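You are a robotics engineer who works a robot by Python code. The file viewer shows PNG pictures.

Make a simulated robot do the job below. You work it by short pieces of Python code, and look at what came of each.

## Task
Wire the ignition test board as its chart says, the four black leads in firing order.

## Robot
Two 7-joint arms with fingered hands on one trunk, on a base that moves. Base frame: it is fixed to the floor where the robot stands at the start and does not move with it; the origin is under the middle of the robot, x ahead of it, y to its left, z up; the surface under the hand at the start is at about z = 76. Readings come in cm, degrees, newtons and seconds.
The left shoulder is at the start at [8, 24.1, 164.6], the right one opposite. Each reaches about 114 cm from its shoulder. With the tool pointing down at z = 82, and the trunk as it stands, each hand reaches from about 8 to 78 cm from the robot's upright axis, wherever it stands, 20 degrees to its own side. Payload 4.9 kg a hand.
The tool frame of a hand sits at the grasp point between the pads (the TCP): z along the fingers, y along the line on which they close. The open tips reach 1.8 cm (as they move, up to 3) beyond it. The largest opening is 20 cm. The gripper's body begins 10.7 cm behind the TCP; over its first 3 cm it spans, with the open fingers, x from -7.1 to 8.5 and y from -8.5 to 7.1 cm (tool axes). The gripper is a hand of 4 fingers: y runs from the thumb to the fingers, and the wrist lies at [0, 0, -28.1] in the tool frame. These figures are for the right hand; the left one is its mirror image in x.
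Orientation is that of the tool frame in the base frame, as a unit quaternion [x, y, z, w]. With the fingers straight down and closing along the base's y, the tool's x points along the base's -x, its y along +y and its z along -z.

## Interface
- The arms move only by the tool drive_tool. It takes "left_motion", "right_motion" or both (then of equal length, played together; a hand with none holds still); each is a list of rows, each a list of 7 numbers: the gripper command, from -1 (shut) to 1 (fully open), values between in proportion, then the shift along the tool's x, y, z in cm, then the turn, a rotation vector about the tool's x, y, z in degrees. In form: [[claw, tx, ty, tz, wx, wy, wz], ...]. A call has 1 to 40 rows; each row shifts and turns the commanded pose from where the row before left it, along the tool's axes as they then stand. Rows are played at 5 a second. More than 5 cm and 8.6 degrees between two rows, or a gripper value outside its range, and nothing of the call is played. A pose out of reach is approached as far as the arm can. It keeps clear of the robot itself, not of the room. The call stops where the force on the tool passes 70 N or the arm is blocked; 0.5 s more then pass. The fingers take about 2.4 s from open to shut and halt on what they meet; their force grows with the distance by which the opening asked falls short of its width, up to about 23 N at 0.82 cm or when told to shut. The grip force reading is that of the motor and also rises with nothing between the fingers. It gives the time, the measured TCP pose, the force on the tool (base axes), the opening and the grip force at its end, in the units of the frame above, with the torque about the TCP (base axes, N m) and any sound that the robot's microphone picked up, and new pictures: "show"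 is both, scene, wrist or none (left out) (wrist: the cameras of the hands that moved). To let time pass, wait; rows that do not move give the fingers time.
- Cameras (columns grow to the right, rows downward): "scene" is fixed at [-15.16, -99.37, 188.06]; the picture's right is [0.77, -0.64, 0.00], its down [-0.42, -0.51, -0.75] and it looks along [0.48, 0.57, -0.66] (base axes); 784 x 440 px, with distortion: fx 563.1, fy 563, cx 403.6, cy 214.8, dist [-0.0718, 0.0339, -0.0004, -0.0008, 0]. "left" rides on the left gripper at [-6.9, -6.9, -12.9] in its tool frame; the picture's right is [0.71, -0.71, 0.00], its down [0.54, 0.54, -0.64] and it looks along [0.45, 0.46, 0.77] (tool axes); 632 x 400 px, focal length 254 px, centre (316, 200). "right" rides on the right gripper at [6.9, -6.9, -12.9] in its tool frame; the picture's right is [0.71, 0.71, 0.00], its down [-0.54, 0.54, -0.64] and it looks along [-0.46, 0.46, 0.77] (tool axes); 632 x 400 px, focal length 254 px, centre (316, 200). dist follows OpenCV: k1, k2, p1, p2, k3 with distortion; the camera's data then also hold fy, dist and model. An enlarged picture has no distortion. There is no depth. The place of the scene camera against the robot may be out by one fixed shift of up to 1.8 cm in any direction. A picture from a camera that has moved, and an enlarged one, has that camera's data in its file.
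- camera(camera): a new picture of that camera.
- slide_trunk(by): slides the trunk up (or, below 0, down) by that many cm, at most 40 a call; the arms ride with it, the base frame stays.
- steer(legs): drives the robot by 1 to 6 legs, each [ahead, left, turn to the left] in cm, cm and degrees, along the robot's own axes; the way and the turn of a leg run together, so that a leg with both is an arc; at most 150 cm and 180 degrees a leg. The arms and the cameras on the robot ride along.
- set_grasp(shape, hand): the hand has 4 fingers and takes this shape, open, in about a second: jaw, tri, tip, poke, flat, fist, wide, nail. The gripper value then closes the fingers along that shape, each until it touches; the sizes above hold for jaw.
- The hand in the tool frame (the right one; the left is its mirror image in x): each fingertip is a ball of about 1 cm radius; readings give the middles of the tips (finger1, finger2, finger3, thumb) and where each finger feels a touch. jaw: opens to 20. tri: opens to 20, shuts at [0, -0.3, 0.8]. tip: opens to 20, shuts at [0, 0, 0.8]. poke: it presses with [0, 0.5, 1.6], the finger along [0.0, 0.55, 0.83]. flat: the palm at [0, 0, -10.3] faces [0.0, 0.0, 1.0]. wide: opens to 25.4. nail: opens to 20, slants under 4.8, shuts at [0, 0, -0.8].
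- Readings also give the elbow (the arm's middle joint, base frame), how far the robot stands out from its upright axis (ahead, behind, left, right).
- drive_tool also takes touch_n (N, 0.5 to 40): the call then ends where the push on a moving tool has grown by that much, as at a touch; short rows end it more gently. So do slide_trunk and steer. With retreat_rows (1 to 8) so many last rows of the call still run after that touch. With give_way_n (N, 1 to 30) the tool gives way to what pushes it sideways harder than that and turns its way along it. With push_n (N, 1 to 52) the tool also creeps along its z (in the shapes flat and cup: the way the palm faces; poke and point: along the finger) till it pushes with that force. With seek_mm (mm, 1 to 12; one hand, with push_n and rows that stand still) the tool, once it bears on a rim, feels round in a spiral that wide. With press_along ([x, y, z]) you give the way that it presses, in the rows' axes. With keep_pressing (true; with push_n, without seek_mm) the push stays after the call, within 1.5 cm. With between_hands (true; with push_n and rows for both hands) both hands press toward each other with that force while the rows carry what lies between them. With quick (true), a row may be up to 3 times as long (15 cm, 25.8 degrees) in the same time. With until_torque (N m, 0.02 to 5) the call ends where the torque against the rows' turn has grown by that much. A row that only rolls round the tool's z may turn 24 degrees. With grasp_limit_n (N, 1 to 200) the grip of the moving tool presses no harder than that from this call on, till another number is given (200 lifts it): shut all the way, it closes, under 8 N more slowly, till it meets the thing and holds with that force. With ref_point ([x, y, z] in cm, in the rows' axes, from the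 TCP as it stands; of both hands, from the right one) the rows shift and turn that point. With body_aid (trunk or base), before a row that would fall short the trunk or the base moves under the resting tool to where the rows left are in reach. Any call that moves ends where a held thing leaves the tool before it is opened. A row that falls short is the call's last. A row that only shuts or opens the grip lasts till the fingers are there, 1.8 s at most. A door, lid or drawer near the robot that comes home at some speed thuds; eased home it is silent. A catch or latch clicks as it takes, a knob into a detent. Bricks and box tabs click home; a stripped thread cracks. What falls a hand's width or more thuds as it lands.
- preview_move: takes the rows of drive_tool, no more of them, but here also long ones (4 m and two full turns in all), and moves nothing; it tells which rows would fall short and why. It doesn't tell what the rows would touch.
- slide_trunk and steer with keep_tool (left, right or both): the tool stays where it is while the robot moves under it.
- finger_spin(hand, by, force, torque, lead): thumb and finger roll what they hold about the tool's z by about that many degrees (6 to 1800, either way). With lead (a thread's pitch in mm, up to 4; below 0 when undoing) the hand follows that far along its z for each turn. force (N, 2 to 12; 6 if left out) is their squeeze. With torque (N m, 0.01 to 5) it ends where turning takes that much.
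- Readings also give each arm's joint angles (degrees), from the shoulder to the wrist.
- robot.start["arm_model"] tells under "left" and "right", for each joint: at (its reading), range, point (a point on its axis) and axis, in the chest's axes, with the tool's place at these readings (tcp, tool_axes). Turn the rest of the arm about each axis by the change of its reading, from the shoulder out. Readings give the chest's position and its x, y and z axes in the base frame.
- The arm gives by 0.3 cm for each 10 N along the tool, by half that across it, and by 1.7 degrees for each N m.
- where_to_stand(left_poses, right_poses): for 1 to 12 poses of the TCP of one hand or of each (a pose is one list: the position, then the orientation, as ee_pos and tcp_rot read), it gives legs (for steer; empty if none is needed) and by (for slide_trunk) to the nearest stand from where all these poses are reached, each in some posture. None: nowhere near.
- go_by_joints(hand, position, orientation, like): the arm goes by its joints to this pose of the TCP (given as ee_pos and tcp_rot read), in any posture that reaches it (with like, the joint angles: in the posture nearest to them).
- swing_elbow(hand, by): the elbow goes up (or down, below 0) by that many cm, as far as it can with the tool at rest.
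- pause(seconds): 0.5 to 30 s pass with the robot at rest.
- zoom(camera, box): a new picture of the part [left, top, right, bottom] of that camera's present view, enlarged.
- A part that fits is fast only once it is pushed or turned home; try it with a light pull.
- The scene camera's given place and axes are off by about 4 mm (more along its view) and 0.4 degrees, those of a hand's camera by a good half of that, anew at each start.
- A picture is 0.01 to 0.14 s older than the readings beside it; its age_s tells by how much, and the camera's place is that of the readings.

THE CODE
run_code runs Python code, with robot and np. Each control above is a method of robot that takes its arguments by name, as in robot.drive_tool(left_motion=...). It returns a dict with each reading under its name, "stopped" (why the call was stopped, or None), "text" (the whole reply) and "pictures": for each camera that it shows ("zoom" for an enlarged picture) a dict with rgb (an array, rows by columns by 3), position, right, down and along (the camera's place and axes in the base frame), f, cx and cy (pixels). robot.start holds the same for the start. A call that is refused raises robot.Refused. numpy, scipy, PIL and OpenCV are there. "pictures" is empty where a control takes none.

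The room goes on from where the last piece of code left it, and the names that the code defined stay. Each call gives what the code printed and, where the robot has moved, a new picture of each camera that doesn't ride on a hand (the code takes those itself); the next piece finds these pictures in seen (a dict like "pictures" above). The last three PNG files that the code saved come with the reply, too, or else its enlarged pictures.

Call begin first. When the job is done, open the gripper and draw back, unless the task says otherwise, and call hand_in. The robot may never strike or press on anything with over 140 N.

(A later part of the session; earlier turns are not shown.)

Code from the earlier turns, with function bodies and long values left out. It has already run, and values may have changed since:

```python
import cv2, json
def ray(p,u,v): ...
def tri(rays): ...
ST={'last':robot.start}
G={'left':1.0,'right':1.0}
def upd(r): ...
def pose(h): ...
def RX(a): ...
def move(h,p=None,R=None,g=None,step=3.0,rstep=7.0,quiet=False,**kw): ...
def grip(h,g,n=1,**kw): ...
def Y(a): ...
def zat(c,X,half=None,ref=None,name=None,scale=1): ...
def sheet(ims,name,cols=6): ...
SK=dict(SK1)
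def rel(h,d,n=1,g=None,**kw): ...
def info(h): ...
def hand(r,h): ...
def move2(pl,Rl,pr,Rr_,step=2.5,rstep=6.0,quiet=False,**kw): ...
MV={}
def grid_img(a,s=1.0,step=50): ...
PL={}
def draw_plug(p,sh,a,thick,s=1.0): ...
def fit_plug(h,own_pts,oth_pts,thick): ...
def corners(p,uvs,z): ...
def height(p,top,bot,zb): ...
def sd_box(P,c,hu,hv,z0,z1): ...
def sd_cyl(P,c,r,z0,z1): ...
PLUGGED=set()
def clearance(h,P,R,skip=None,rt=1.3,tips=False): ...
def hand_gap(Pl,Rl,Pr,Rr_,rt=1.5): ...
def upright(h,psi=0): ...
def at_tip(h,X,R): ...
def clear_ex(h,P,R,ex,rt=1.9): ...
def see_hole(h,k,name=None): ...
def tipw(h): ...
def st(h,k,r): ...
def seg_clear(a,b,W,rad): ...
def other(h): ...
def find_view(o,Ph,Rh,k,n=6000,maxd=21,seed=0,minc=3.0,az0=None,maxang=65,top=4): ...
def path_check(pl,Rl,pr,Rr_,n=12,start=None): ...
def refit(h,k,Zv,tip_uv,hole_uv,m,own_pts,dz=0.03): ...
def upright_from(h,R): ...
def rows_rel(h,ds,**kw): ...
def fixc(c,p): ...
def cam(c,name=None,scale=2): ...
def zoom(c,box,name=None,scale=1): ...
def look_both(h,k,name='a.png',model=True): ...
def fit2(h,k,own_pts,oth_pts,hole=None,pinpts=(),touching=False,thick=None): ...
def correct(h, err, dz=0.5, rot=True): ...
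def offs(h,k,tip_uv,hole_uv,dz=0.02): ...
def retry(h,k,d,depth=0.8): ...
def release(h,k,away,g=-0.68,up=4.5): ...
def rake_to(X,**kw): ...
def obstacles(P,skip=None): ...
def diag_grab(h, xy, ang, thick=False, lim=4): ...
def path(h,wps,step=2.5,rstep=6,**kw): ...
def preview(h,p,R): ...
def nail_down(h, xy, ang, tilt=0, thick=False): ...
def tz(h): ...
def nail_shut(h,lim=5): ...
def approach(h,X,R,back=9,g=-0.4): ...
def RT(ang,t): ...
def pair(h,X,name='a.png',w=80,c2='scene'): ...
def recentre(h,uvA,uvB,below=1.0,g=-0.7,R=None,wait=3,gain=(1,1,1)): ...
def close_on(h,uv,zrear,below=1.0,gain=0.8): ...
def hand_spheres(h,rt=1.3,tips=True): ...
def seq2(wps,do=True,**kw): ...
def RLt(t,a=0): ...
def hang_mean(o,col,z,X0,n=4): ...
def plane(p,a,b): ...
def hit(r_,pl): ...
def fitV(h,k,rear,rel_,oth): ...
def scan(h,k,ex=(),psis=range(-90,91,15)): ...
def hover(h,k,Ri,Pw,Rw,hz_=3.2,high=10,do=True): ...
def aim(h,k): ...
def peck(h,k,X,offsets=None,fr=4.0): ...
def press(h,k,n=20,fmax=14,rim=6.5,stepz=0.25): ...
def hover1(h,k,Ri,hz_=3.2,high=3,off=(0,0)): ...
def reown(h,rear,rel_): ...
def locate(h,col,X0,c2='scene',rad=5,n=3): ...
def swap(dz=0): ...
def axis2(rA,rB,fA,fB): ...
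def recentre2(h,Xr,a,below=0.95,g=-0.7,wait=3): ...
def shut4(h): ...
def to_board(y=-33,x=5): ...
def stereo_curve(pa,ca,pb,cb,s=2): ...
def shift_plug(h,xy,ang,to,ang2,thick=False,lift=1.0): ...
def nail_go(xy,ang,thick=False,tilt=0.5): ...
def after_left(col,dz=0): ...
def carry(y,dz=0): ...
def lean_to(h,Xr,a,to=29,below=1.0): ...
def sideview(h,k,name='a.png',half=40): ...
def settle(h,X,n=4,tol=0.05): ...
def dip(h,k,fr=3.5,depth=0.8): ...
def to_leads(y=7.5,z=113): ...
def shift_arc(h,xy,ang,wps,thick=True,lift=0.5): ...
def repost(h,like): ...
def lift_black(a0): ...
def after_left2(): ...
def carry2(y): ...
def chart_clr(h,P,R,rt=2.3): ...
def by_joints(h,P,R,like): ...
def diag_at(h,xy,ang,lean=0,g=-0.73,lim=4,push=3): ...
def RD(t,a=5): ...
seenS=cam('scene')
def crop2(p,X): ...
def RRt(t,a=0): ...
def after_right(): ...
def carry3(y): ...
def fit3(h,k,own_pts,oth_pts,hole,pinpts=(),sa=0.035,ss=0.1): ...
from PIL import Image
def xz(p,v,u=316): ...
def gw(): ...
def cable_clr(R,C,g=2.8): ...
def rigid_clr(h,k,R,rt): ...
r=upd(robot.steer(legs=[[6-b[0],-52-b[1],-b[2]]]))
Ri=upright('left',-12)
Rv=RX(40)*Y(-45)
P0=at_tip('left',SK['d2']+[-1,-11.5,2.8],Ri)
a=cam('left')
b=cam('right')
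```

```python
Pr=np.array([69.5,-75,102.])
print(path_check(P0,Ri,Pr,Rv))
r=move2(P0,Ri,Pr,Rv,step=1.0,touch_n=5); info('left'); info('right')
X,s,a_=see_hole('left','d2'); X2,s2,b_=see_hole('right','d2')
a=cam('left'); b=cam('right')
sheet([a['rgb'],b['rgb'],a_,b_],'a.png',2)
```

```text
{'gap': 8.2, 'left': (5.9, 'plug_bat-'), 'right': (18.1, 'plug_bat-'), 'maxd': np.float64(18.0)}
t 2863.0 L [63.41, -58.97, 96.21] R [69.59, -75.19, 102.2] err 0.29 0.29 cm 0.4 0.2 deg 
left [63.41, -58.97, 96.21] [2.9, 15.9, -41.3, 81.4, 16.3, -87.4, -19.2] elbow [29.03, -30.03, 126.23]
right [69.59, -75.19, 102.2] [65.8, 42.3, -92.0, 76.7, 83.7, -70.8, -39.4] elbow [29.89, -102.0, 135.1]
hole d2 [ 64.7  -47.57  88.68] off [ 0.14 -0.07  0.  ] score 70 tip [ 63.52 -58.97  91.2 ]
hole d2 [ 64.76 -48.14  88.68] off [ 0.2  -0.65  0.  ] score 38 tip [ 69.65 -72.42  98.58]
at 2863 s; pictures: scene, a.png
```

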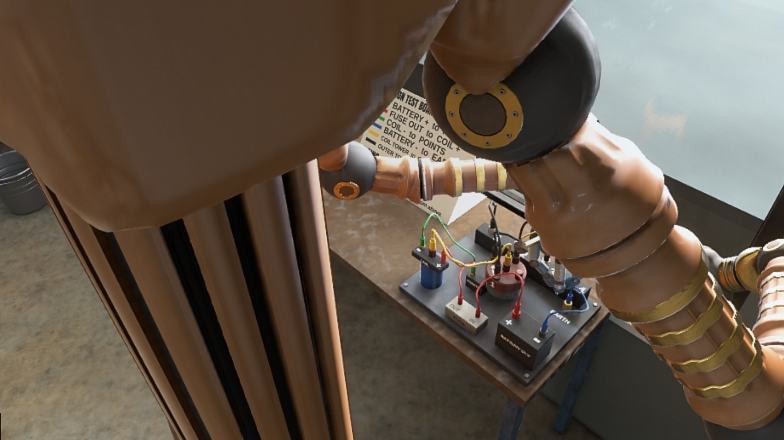

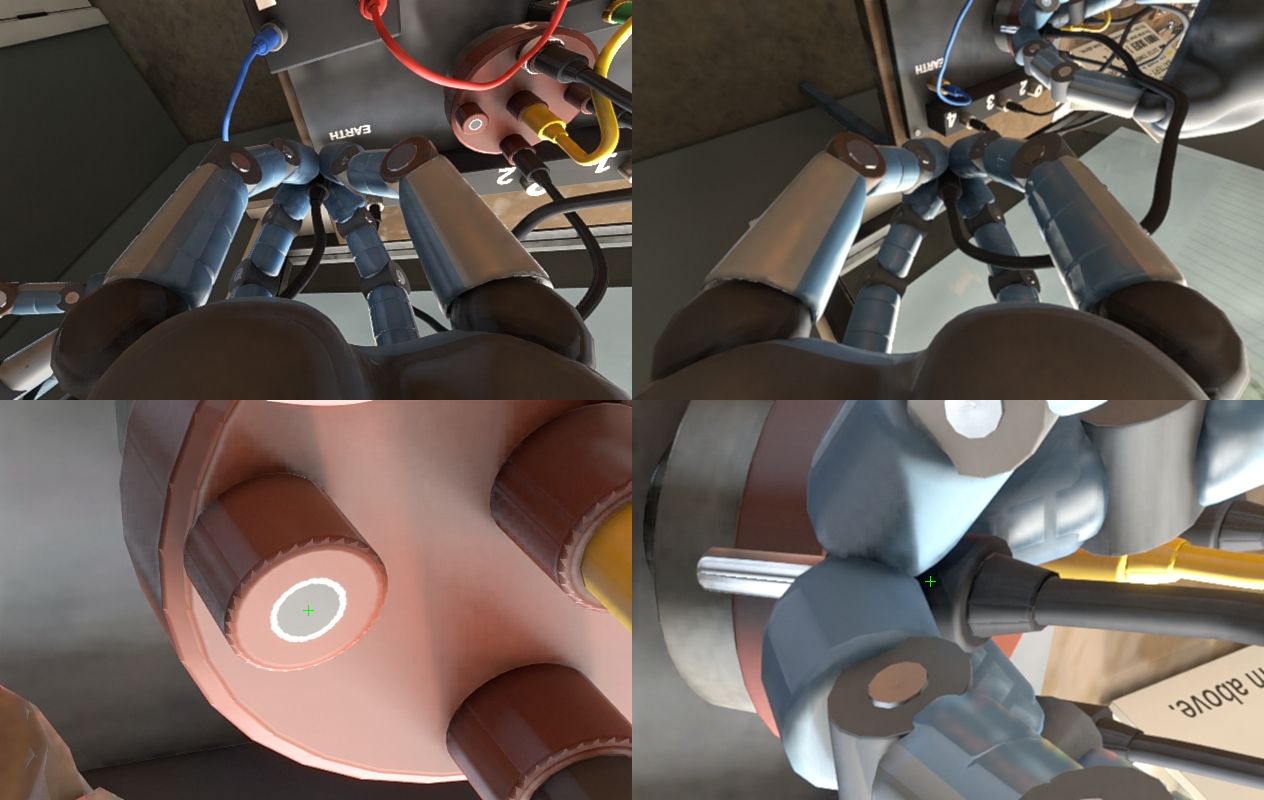

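```python
SK['d2']=SK['d2']+np.array([0.1,-0.05,0])
P1=at_tip('left',SK['d2']+[-0.6,-5.5,2.2],Ri)
r=move2(P1,Ri,Pr+[0,6,0],Rv,step=0.6,touch_n=5); hand(r,'left')
a=cam('left'); b=cam('right'); z=zat('scene',SK['d2']+[0,0,6],half=70,ref=seenS)
sheet([a['rgb'],b['rgb']],'a.png',2); Image.fromarray(z['rgb']).save('b.png')
```

```text
t 2868.4 L [63.87, -53.05, 95.98] R [69.42, -68.96, 102.13] err 0.12 0.16 cm 0.5 0.2 deg 
left t 2868.4 pos [63.87, -53.05, 95.98] F [0.9, 0.3, 0.2] w 1.02 gf 19.4 
   tips [[-1.25, -0.02, 0.66], [-0.07, 1.26, 0.91], [1.57, -0.02, 0.77], [-0.02, -1.46, 0.85]] 
   touch [[-0.56, -0.05, 0.58], [0.01, 0.71, 0.76], [0.96, -0.1, 0.78], [0.13, -0.78, 0.86]]
at 2869 s; pictures: scene, a.png, b.png
```

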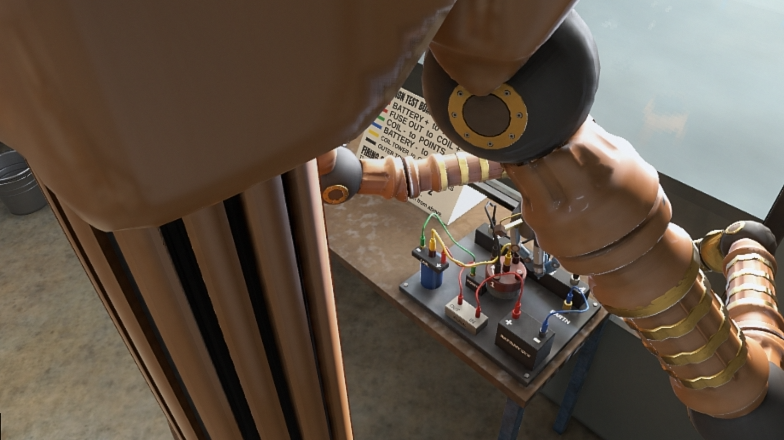

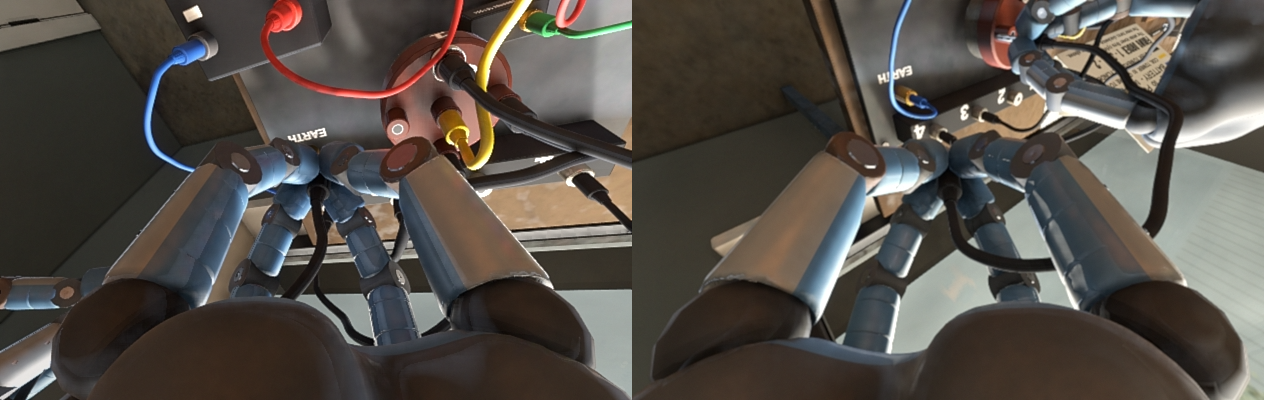

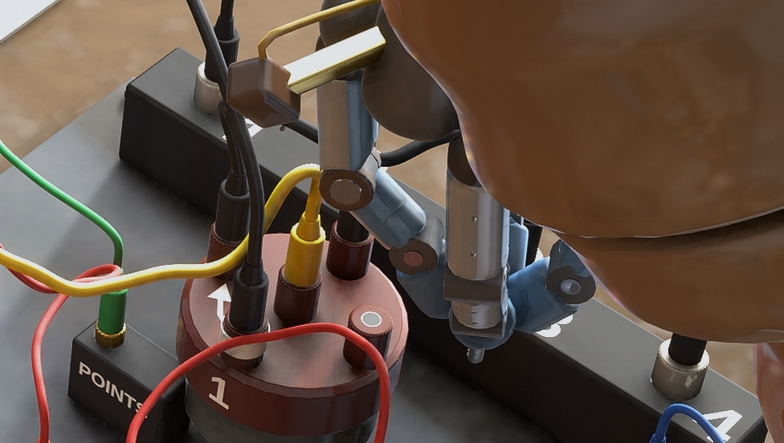

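```python
P2=at_tip('left',SK['d2']+[0,0,2.0],Ri)
r=move2(P2,Ri,Pr+[0,11.5,-1],Rv,step=0.5,touch_n=5); hand(r,'left'); print(tipw('left')-SK['d2'])
a=cam('left'); b=cam('right'); z=zat('scene',SK['d2']+[0,0,6],half=70,ref=seenS)
m=look_both('left','d2',name='c.png')
sheet([a['rgb'],b['rgb']],'a.png',2); Image.fromarray(z['rgb']).save('b.png')
```

```text
t 2871.5 L [64.73, -47.43, 95.8] R [69.52, -63.68, 100.9] err 0.22 0.21 cm 0.2 0.3 deg 
left t 2871.5 pos [64.73, -47.43, 95.8] F [0.0, -0.4, 0.8] w 1.02 gf 19.4 
   tips [[-1.25, -0.02, 0.66], [-0.07, 1.26, 0.91], [1.57, -0.02, 0.77], [-0.02, -1.46, 0.85]] 
   touch [[-0.48, 0.0, 0.51], [0.0, 0.67, 0.64], [0.94, 0.02, 0.82], [0.04, -0.78, 0.83]]  
[0.18 0.08 2.1 ]
at 2872 s; pictures: scene, c.png, a.png, b.png
```

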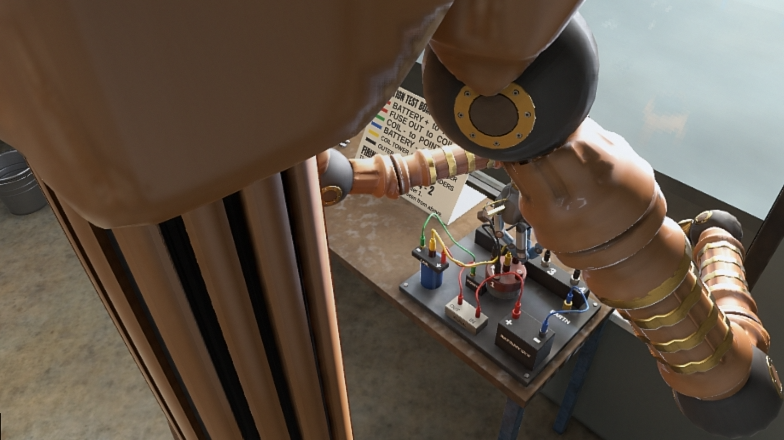

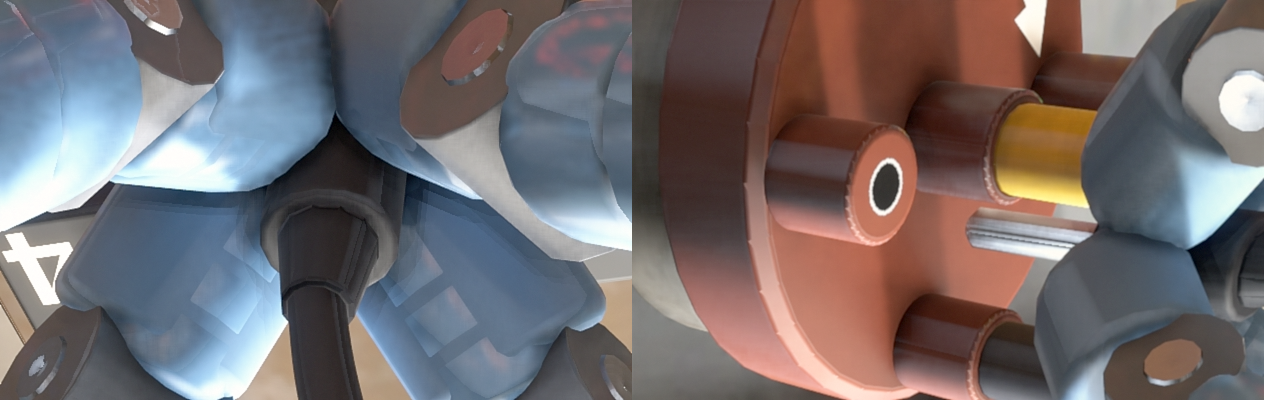

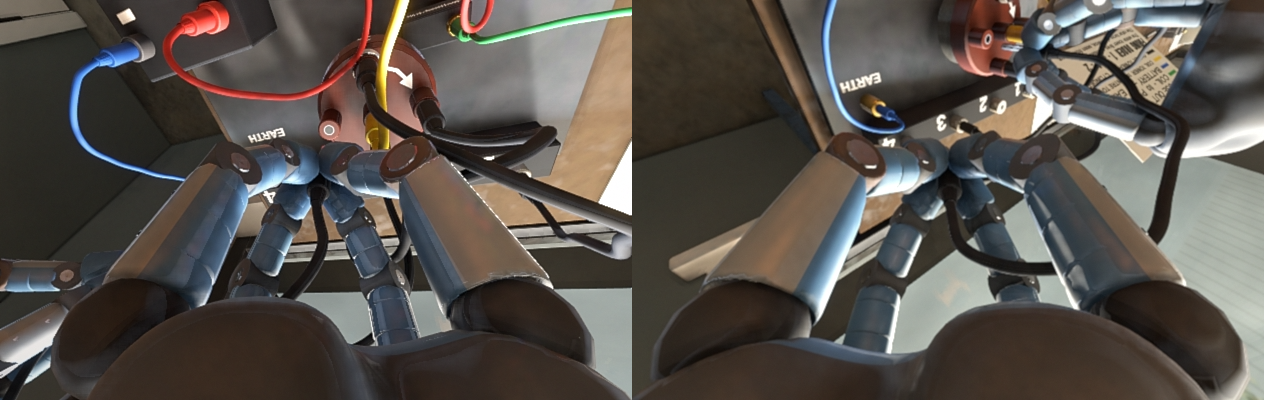

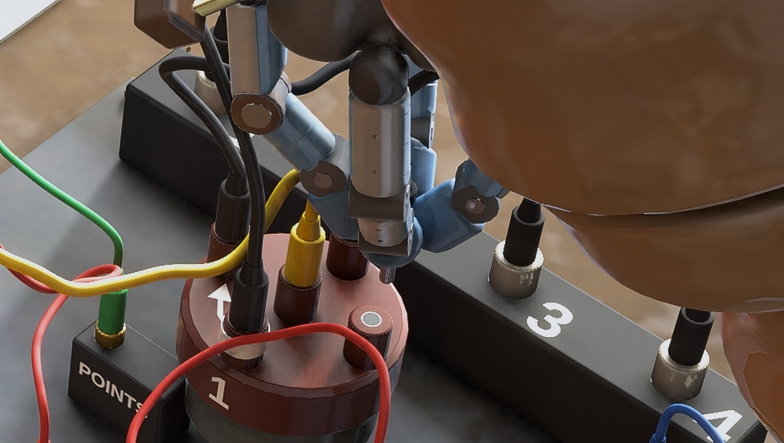

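```python
q=MV['left']['q']
Xh,e1=tri([ray(q,886-632,186),ray(z,371,319)]); Xt,e2=tri([ray(q,968-632,228),ray(z,388,280)]); print('scene+right: tip-hole',Xt-Xh,e1,e2)
err=fit2('left','d2',dict(rear=(329,240),rel=(322,304)),dict(tip=(968-632,228)),hole=(886-632,186),pinpts=[(1040-632,239.5),(1075-632,245)])
R=upright_from('left',pose('left')[1]); print(R.apply([0,0,1]),rigid_clr('left','d2',R,1.45))
```

```text
scene+right: tip-hole [ 0.41 -0.2   2.24] [0.05883327153911759, 0.05883327153911397] [0.10089708874114933, 0.10089708874115176]
left sh [ 0.21 -0.12  2.12] tilt in hand 4.4 world axis [-0.01  0.07  1.  ] tip-hole [ 0.4  -0.2   2.18] dq [-0.08 -0.08 -0.09] dh [ 0.15 -0.    0.03] maxres 1.3 finger clr [0.37 0.16 0.15 0.03]
[ 0.01 -0.08 -1.  ] [(np.float64(0.02), 'dC'), (np.float64(0.26), 'd1'), (np.float64(0.27), 'd4')]
at 2872 s; pictures: none, as the robot has not moved
```

```python
correct('left',err,dz=0.45); grip('left',-1,3); hand(ST['last'],'left'); print(tipw('left')-SK['d2'])
m=look_both('left','d2'); z=zat('scene',SK['d2']+[0,0,1],ref=seenS); zc=crop2(z,SK['d2']+[0,0,1])
big=cv2.resize(m['q']['rgb'][100:300,160:476],None,fx=2,fy=2,interpolation=cv2.INTER_CUBIC)
sheet([grid_img(big),grid_img(zc['rgb'])],'b.png',2)
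```

```text
left t 2874.2 pos [64.35, -47.63, 94.13] F [0.6, 0.2, 1.6] w 1.02 gf 20.3 
   tips [[-1.25, -0.02, 0.66], [-0.07, 1.26, 0.91], [1.57, -0.02, 0.77], [-0.02, -1.46, 0.85]] 
   touch [[-0.45, -0.02, 0.63], [0.02, 0.71, 0.65], [1.03, 0.02, 0.84], [0.23, -0.75, 0.9]]  
[-0.18 -0.04  0.47]
at 2874 s; pictures: scene, a.png, b.png
```

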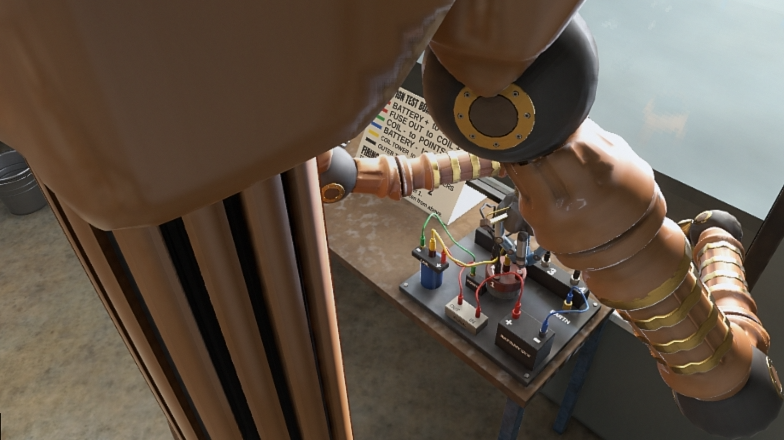

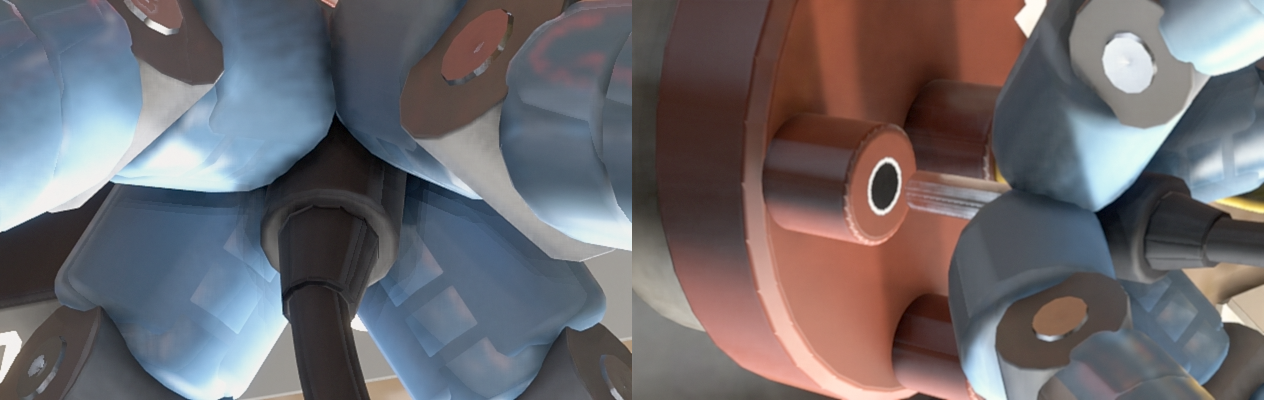

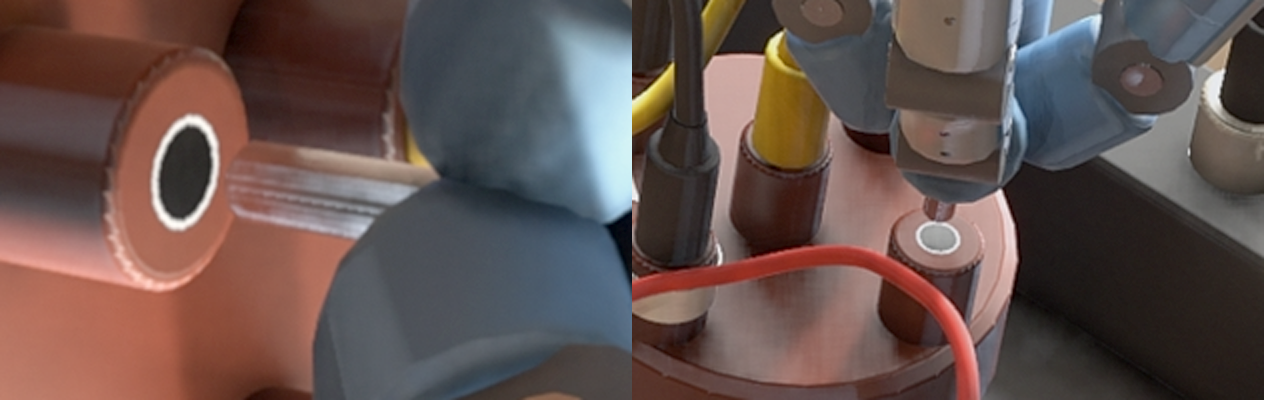

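```python
ok=dip('left','d2'); print(ok)
if ok:
    snap=press('left','d2',n=4,stepz=0.3); print(snap)
hand(ST['last'],'left'); print(ST['last'].get('left_wrist_torque'))
m=look_both('left','d2'); z=zat('scene',SK['d2']+[0,0,4],ref=seenS); Image.fromarray(z['rgb']).save('b.png')
```

```text
dip [-0.27  0.   -0.79] F [1.0, -0.6, 2.6]
True
-1.04:4 | -1.22:8 | -1.31:11 | -1.65:10 F [0.6, 0.7, 10.3] 
False
left t 2884.2 pos [64.22, -47.54, 92.01] F [0.6, 0.7, 10.3] w 1.02 gf 19.7 
   tips [[-1.25, -0.02, 0.66], [-0.07, 1.26, 0.91], [1.57, -0.02, 0.77], [-0.02, -1.46, 0.85]] 
   touch [[-0.59, -0.01, 0.64], [0.03, 0.78, 0.66], [1.02, 0.02, 0.84], [0.13, -0.82, 0.87]]  
None
at 2884 s; pictures: scene, a.png, b.png
```

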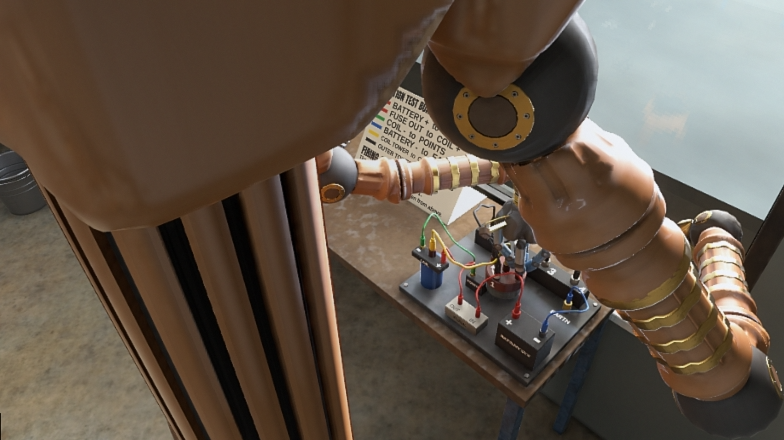

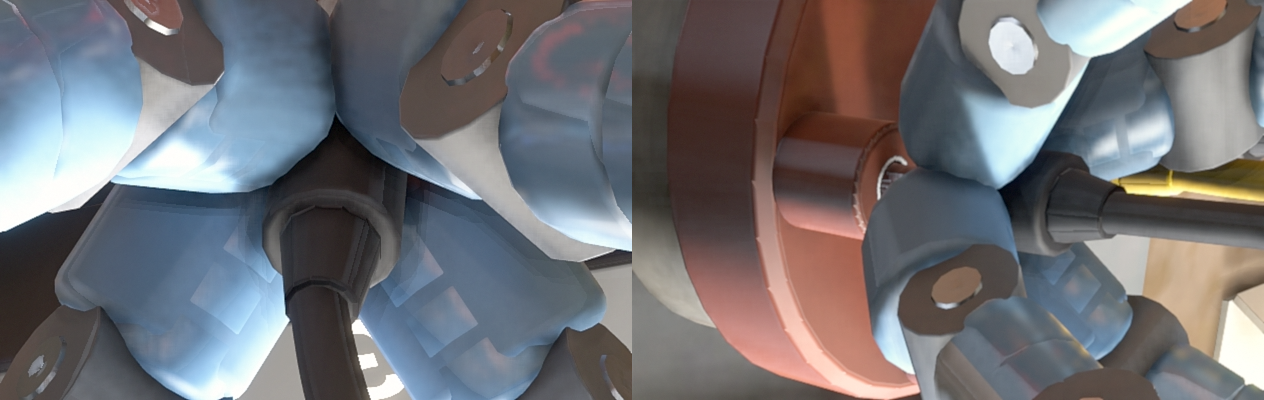

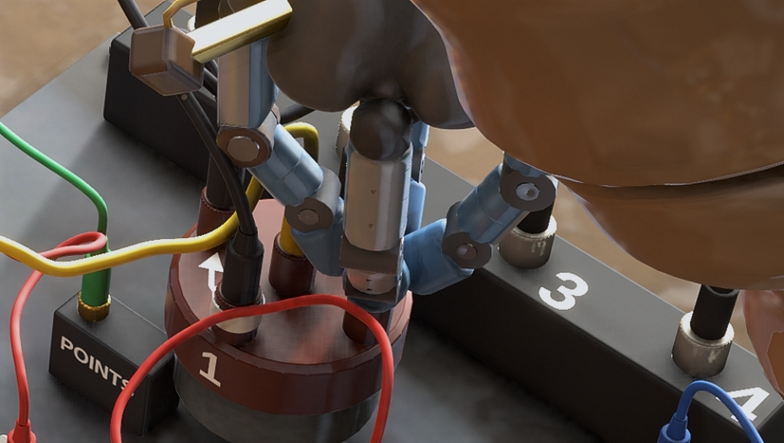

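```python
snap=press('left','d2',n=12,stepz=0.3,fmax=16); print(snap)
hand(ST['last'],'left')
m=look_both('left','d2'); z=zat('scene',SK['d2']+[0,0,4],ref=seenS); Image.fromarray(z['rgb']).save('b.png')
```

```text
-1.81:12 | -1.93:16 | -2.04:20 | -2.54:18 | -2.74:20 | -3.15:19 heard: snap F [-1.3, 0.2, 18.8] 
True
left t 2893.2 pos [64.37, -47.45, 90.51] F [-1.3, 0.2, 18.8] w 1.03 gf 19.9 
   tips [[-1.22, 0.02, 0.6], [-0.07, 1.26, 0.91], [1.57, -0.02, 0.77], [-0.02, -1.46, 0.85]] 
   touch [[-0.51, -0.04, 0.68], [0.03, 0.75, 0.67], [1.0, -0.03, 0.73], [0.15, -0.8, 0.83]]  ['heard: snap']
at 2893 s; pictures: scene, a.png, b.png
```

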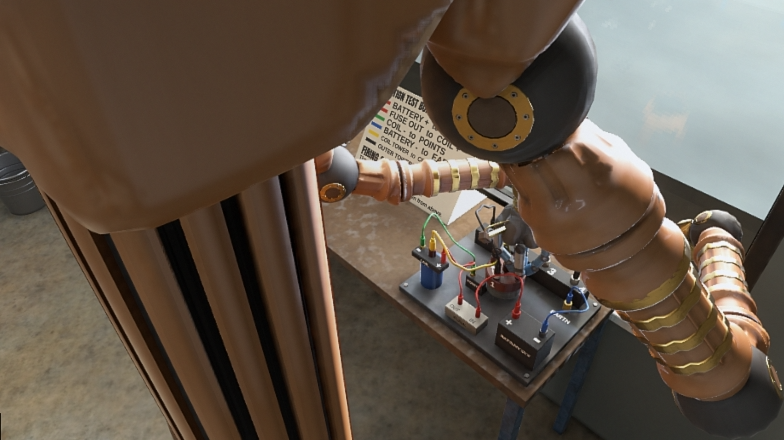

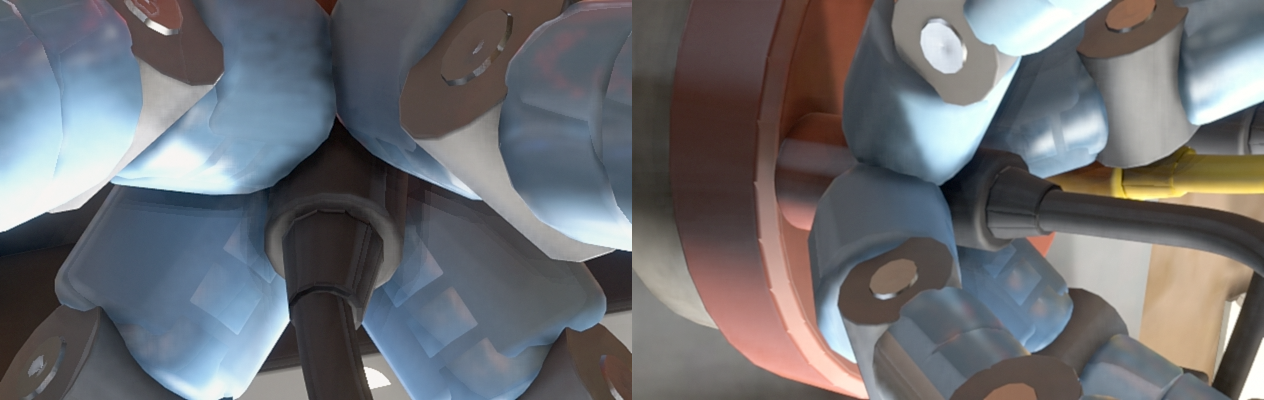

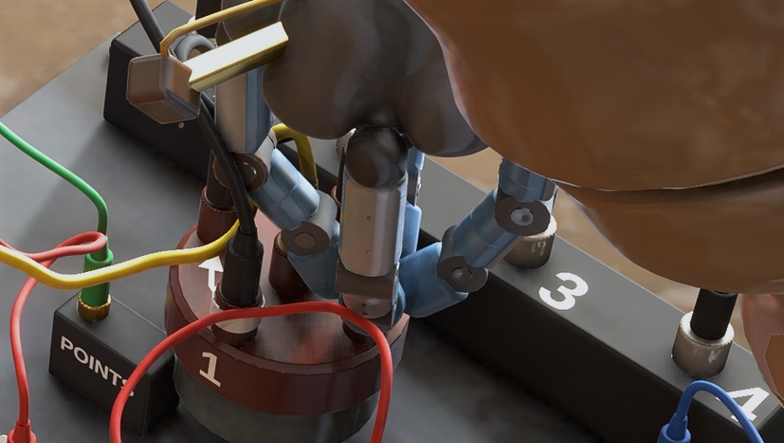

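```python
h='left'
F=ST['last'][h+'_wrist_force']
r=rows_rel(h,[[0,0,max(0,F[2]-6)*0.03/2]]*2+[[0,0,0]])
r=grip(h,-0.79,6); hand(r,h)
PLUGGED.add('d2')
P,R=pose(h)
r=rel(h,[0,0,2.2],5,touch_n=6); print(r['stopped']); hand(r,h)
if not r['stopped']:
    r=grip(h,-0.72,3)
    r=rel(h,[0,-0.4,3.0],5,touch_n=6); print(r['stopped']); hand(r,h)
a=cam('left'); b=cam('right'); z=zat('scene',SK['d2']+[0,0,6],half=70,ref=seenS); q=zat('right',SK['d2']+[0,0,1.3])
sheet([a['rgb'],b['rgb'],q['rgb'],z['rgb'][20:420,76:708]],'a.png',2)
```

```text
left t 2897.0 pos [64.37, -47.67, 90.61] F [0.6, -1.5, 1.9] w 2.02 gf 1.1 
   tips [[-1.67, 0.05, 0.62], [-0.01, 1.59, 0.61], [1.76, 0.01, 0.77], [0.05, -1.68, 0.74]] 
   touch [None, None, [1.02, 0.01, 0.79], [0.04, -0.77, 0.74]]  
None
left t 2898.5 pos [64.06, -47.68, 92.31] F [0.6, -1.9, -1.4] w 1.92 gf 0.8 
   tips [[-1.8, -0.02, 0.73], [-0.07, 1.81, 0.79], [2.04, 0.0, 0.91], [0.01, -1.79, 0.68]] 
   touch [None, None, [1.25, 0.05, 1.17], None]  
None
left t 2902.5 pos [64.05, -48.01, 95.34] F [-0.2, -0.9, 0.7] w 2.71 gf 0.0 
   tips [[-2.29, 0.05, 0.82], [-0.04, 2.37, 0.79], [2.43, -0.05, 0.87], [0.07, -2.27, 0.79]] 
   touch None
at 2902 s; pictures: scene, a.png
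```

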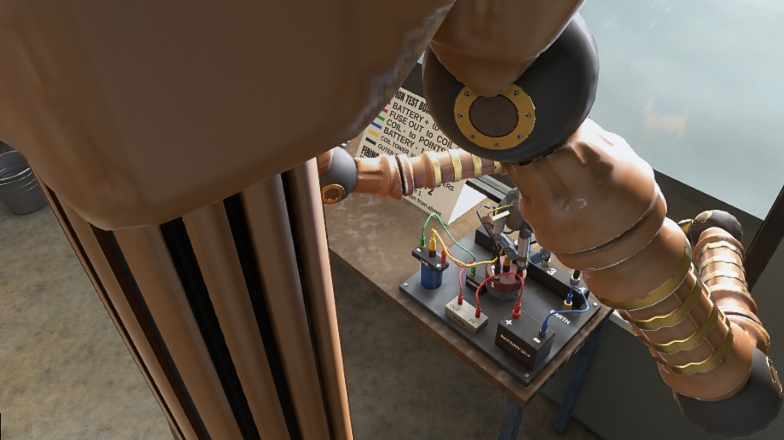

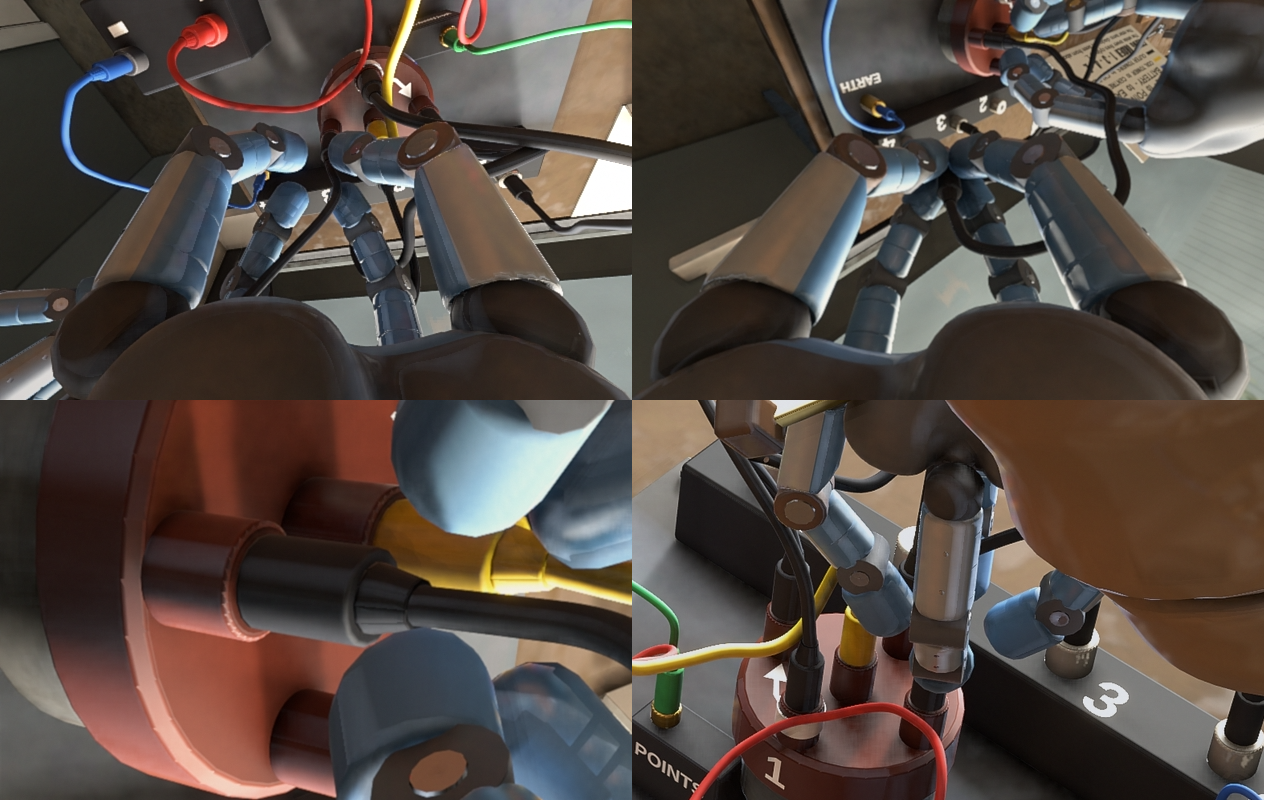

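```python
r=rel('left',[0.3,-0.3,4.0],5,touch_n=5); print(r['stopped']); hand(r,'left')
if not r['stopped']:
    r=grip('left',-0.5,4)
    r=rel('left',[1.0,0.5,4.0],5,touch_n=5); print(r['stopped']); hand(r,'left')
a=cam('left'); b=cam('right'); z=zat('scene',SK['d2']+[0,0,10],half=70,ref=seenS)
sheet([a['rgb'],b['rgb']],'a.png',2); Image.fromarray(z['rgb']).save('b.png')
```

```text
None
left t 2904.6 pos [64.43, -48.26, 99.34] F [0.9, -0.2, 0.3] w 2.71 gf 0.1 
   tips [[-2.29, 0.05, 0.82], [-0.04, 2.37, 0.79], [2.29, 0.06, 0.79], [0.07, -2.27, 0.79]] 
   touch None  
None
left t 2908.4 pos [65.53, -47.93, 103.32] F [-0.5, -0.6, 0.3] w 4.88 gf 0.1 
   tips [[-3.37, 0.0, 0.75], [0.04, 3.38, 0.75], [3.48, 0.02, 0.81], [-0.06, -3.24, 0.71]] 
   touch None
at 2908 s; pictures: scene, a.png, b.png
```

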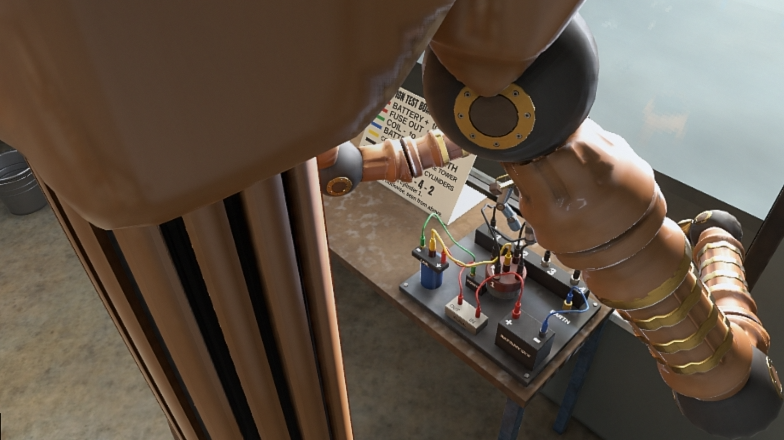

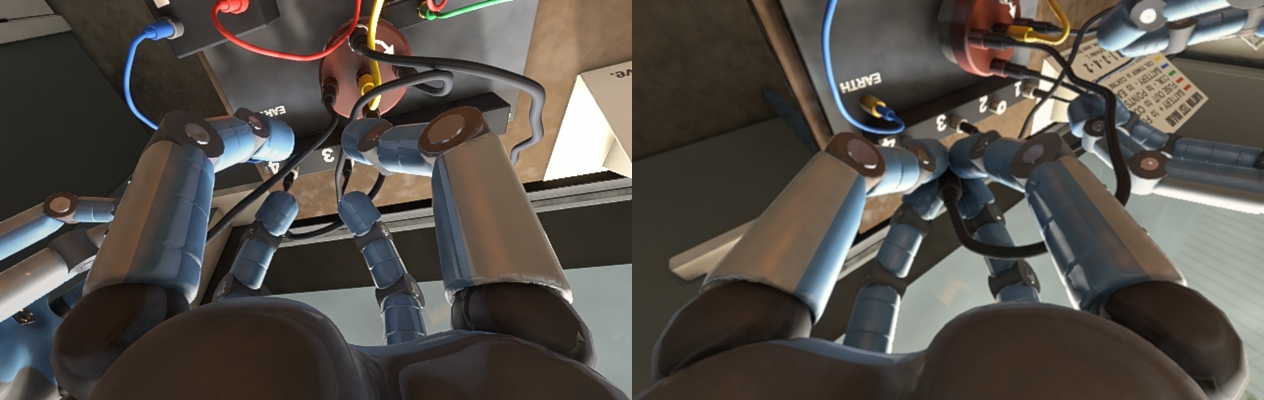

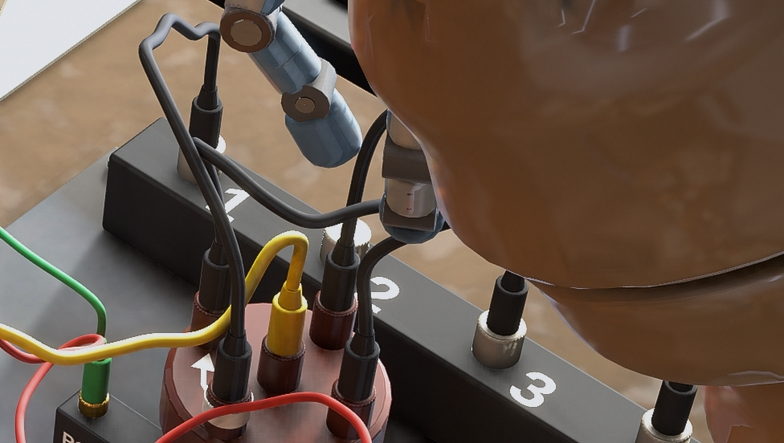

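```python
r=rel('left',[0.5,1.5,8.0],7,touch_n=5); print(r['stopped'])
G['left']=-0.7
Rv=RX(-36)*Y(-140); Pv=np.array([77,-22,105.5])
print(Pv+Rv.apply([-6.9,-6.9,-12.9]),path_check([70,-32,113],RX(-22)*Y(-142),None,None),chart_clr('left',Pv,Rv))
r=path('left',[([70,-32,113],RX(-22)*Y(-142)),(Pv,Rv)],step=1.6,touch_n=6); info('left')
a=cam('left'); z=zat('left',SK['c2']+[0,0,2],half=90)
sheet([a['rgb'],grid_img(z['rgb'])],'a.png',2); print(chart_clr('left',*pose('left')))
```

```text
None
[ 67.28 -13.73 115.44] {'gap': 14.4, 'left': (15.5, 'plug_dC'), 'right': (12.5, 'plug_c4'), 'maxd': np.float64(33.8)} (np.float64(6.1), array([ 6.55,  0.  , -4.7 ,  1.3 ]))
left [77.04, -22.1, 105.55] [31.0, 29.8, -19.8, 63.5, 45.1, -99.1, -60.6] elbow [36.46, -15.84, 131.34]
(np.float64(6.2), array([ 6.55,  0.  , -4.7 ,  1.3 ]))
at 2925 s; pictures: scene, a.png
```

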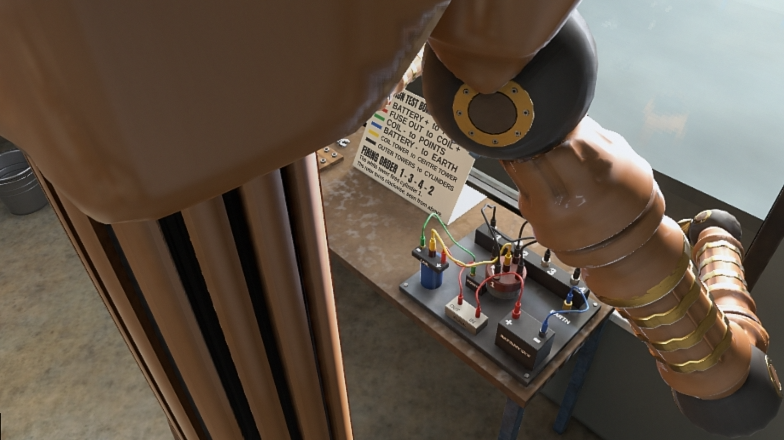

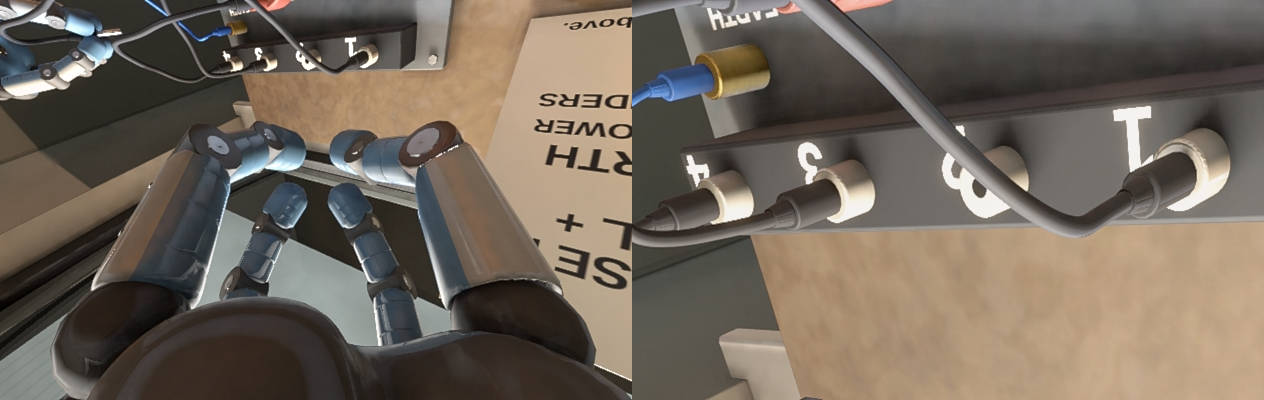

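```python
Rv=RX(-44)*Y(-135); Pv=np.array([73.5,-21.5,101.])
print(Pv+Rv.apply([-6.9,-6.9,-12.9]),chart_clr('left',Pv,Rv),path_check(Pv,Rv,None,None))
r=move('left',Pv,Rv,step=1.2,touch_n=6,quiet=True); info('left')
Ri=upright('right',22)
W=[([68,-61,110],RRt(26,8)),([67,-50,111.5],RRt(8,18)),([70,-41,111],Ri),(at_tip('right',SK['c2']+[0,0,17],Ri),Ri)]
r=path('right',W[:2],step=1.0,rstep=4,touch_n=5); info('right'); hand(r,'right')
a=cam('left'); b=cam('right'); z=zat('left',SK['c2']+[0,0,2],half=90); zs=zat('scene',[68,-45,98],half=80,ref=seenS)
sheet([a['rgb'],b['rgb'],grid_img(z['rgb']),zs['rgb'][20:420,76:708]],'a.png',2)
```

```text
[ 63.74 -12.54 110.28] (np.float64(6.2), array([ 6.55,  0.  , -4.7 ,  1.3 ])) {'gap': 37.2, 'left': (6.4, 'chart'), 'right': (12.4, 'plug_c4'), 'maxd': np.float64(42.3)}
left [73.57, -21.51, 100.86] [32.7, 27.8, -16.5, 56.1, 49.4, -97.6, -63.7] elbow [35.05, -15.79, 130.47]
right [66.85, -50.14, 111.69] [29.5, 55.5, -93.8, 94.2, 60.6, -82.9, 3.2] elbow [47.9, -90.6, 142.4]
right t 2937.5 pos [66.85, -50.14, 111.69] F [0.2, -0.5, 0.3] w 0.86 gf 14.1 
   tips [[1.33, 0.02, 0.76], [-0.11, 1.45, 0.79], [-1.38, -0.02, 0.76], [0.07, -1.41, 0.85]] 
   touch [[0.68, -0.01, 0.73], [0.07, 0.75, 0.82], [-0.82, 0.08, 0.81], [0.06, -0.79, 0.77]]
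at 2938 s; pictures: scene, a.png
```

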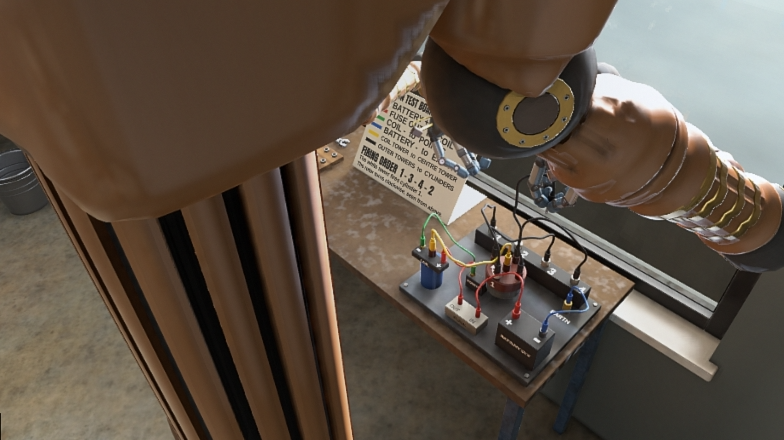

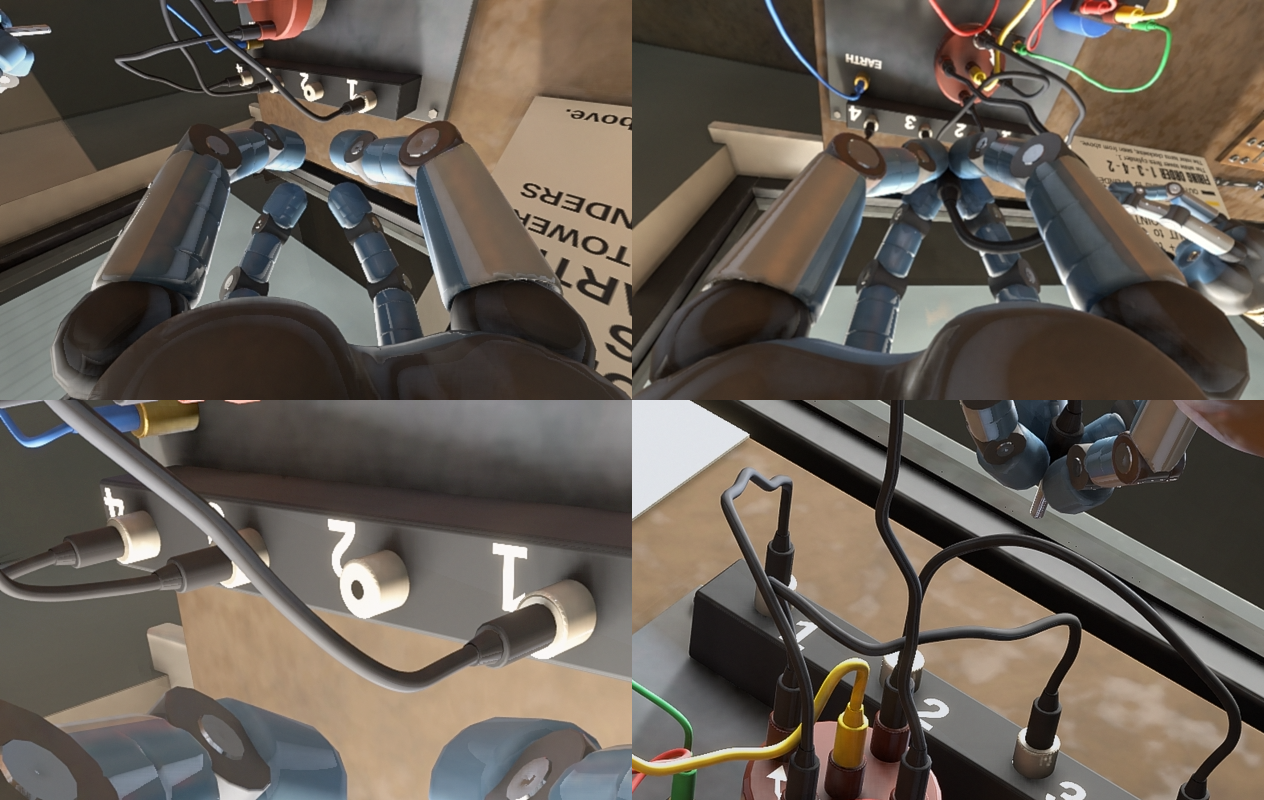

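```python
W=[([67.5,-45,108.8],Ri),([71.5,-40,105.5],Ri),(at_tip('right',SK['c2']+[0,0,11],Ri),Ri)]
print(W[-1][0])
r=path('right',W,step=0.8,rstep=4,touch_n=4); info('right'); hand(r,'right')
a=cam('left'); b=cam('right'); zs=zat('scene',[68,-42,98],half=80,ref=seenS)
sheet([a['rgb'],b['rgb']],'a.png',2); Image.fromarray(zs['rgb']).save('b.png')
```

```text
[ 75.15 -38.46 100.47]
right [75.44, -38.46, 100.34] [-4.4, 56.8, -85.8, 47.8, 63.9, -71.0, -12.2] elbow [51.13, -69.06, 143.88]
right t 2945.8 pos [75.44, -38.46, 100.34] F [0.0, -0.2, 0.3] w 0.87 gf 14.3 
   tips [[1.33, 0.02, 0.76], [-0.11, 1.45, 0.79], [-1.38, -0.02, 0.76], [0.07, -1.41, 0.85]] 
   touch [[0.65, -0.01, 0.64], [-0.03, 0.65, 0.78], [-0.78, 0.0, 0.77], [-0.04, -0.8, 0.83]]
at 2946 s; pictures: scene, a.png, b.png
```

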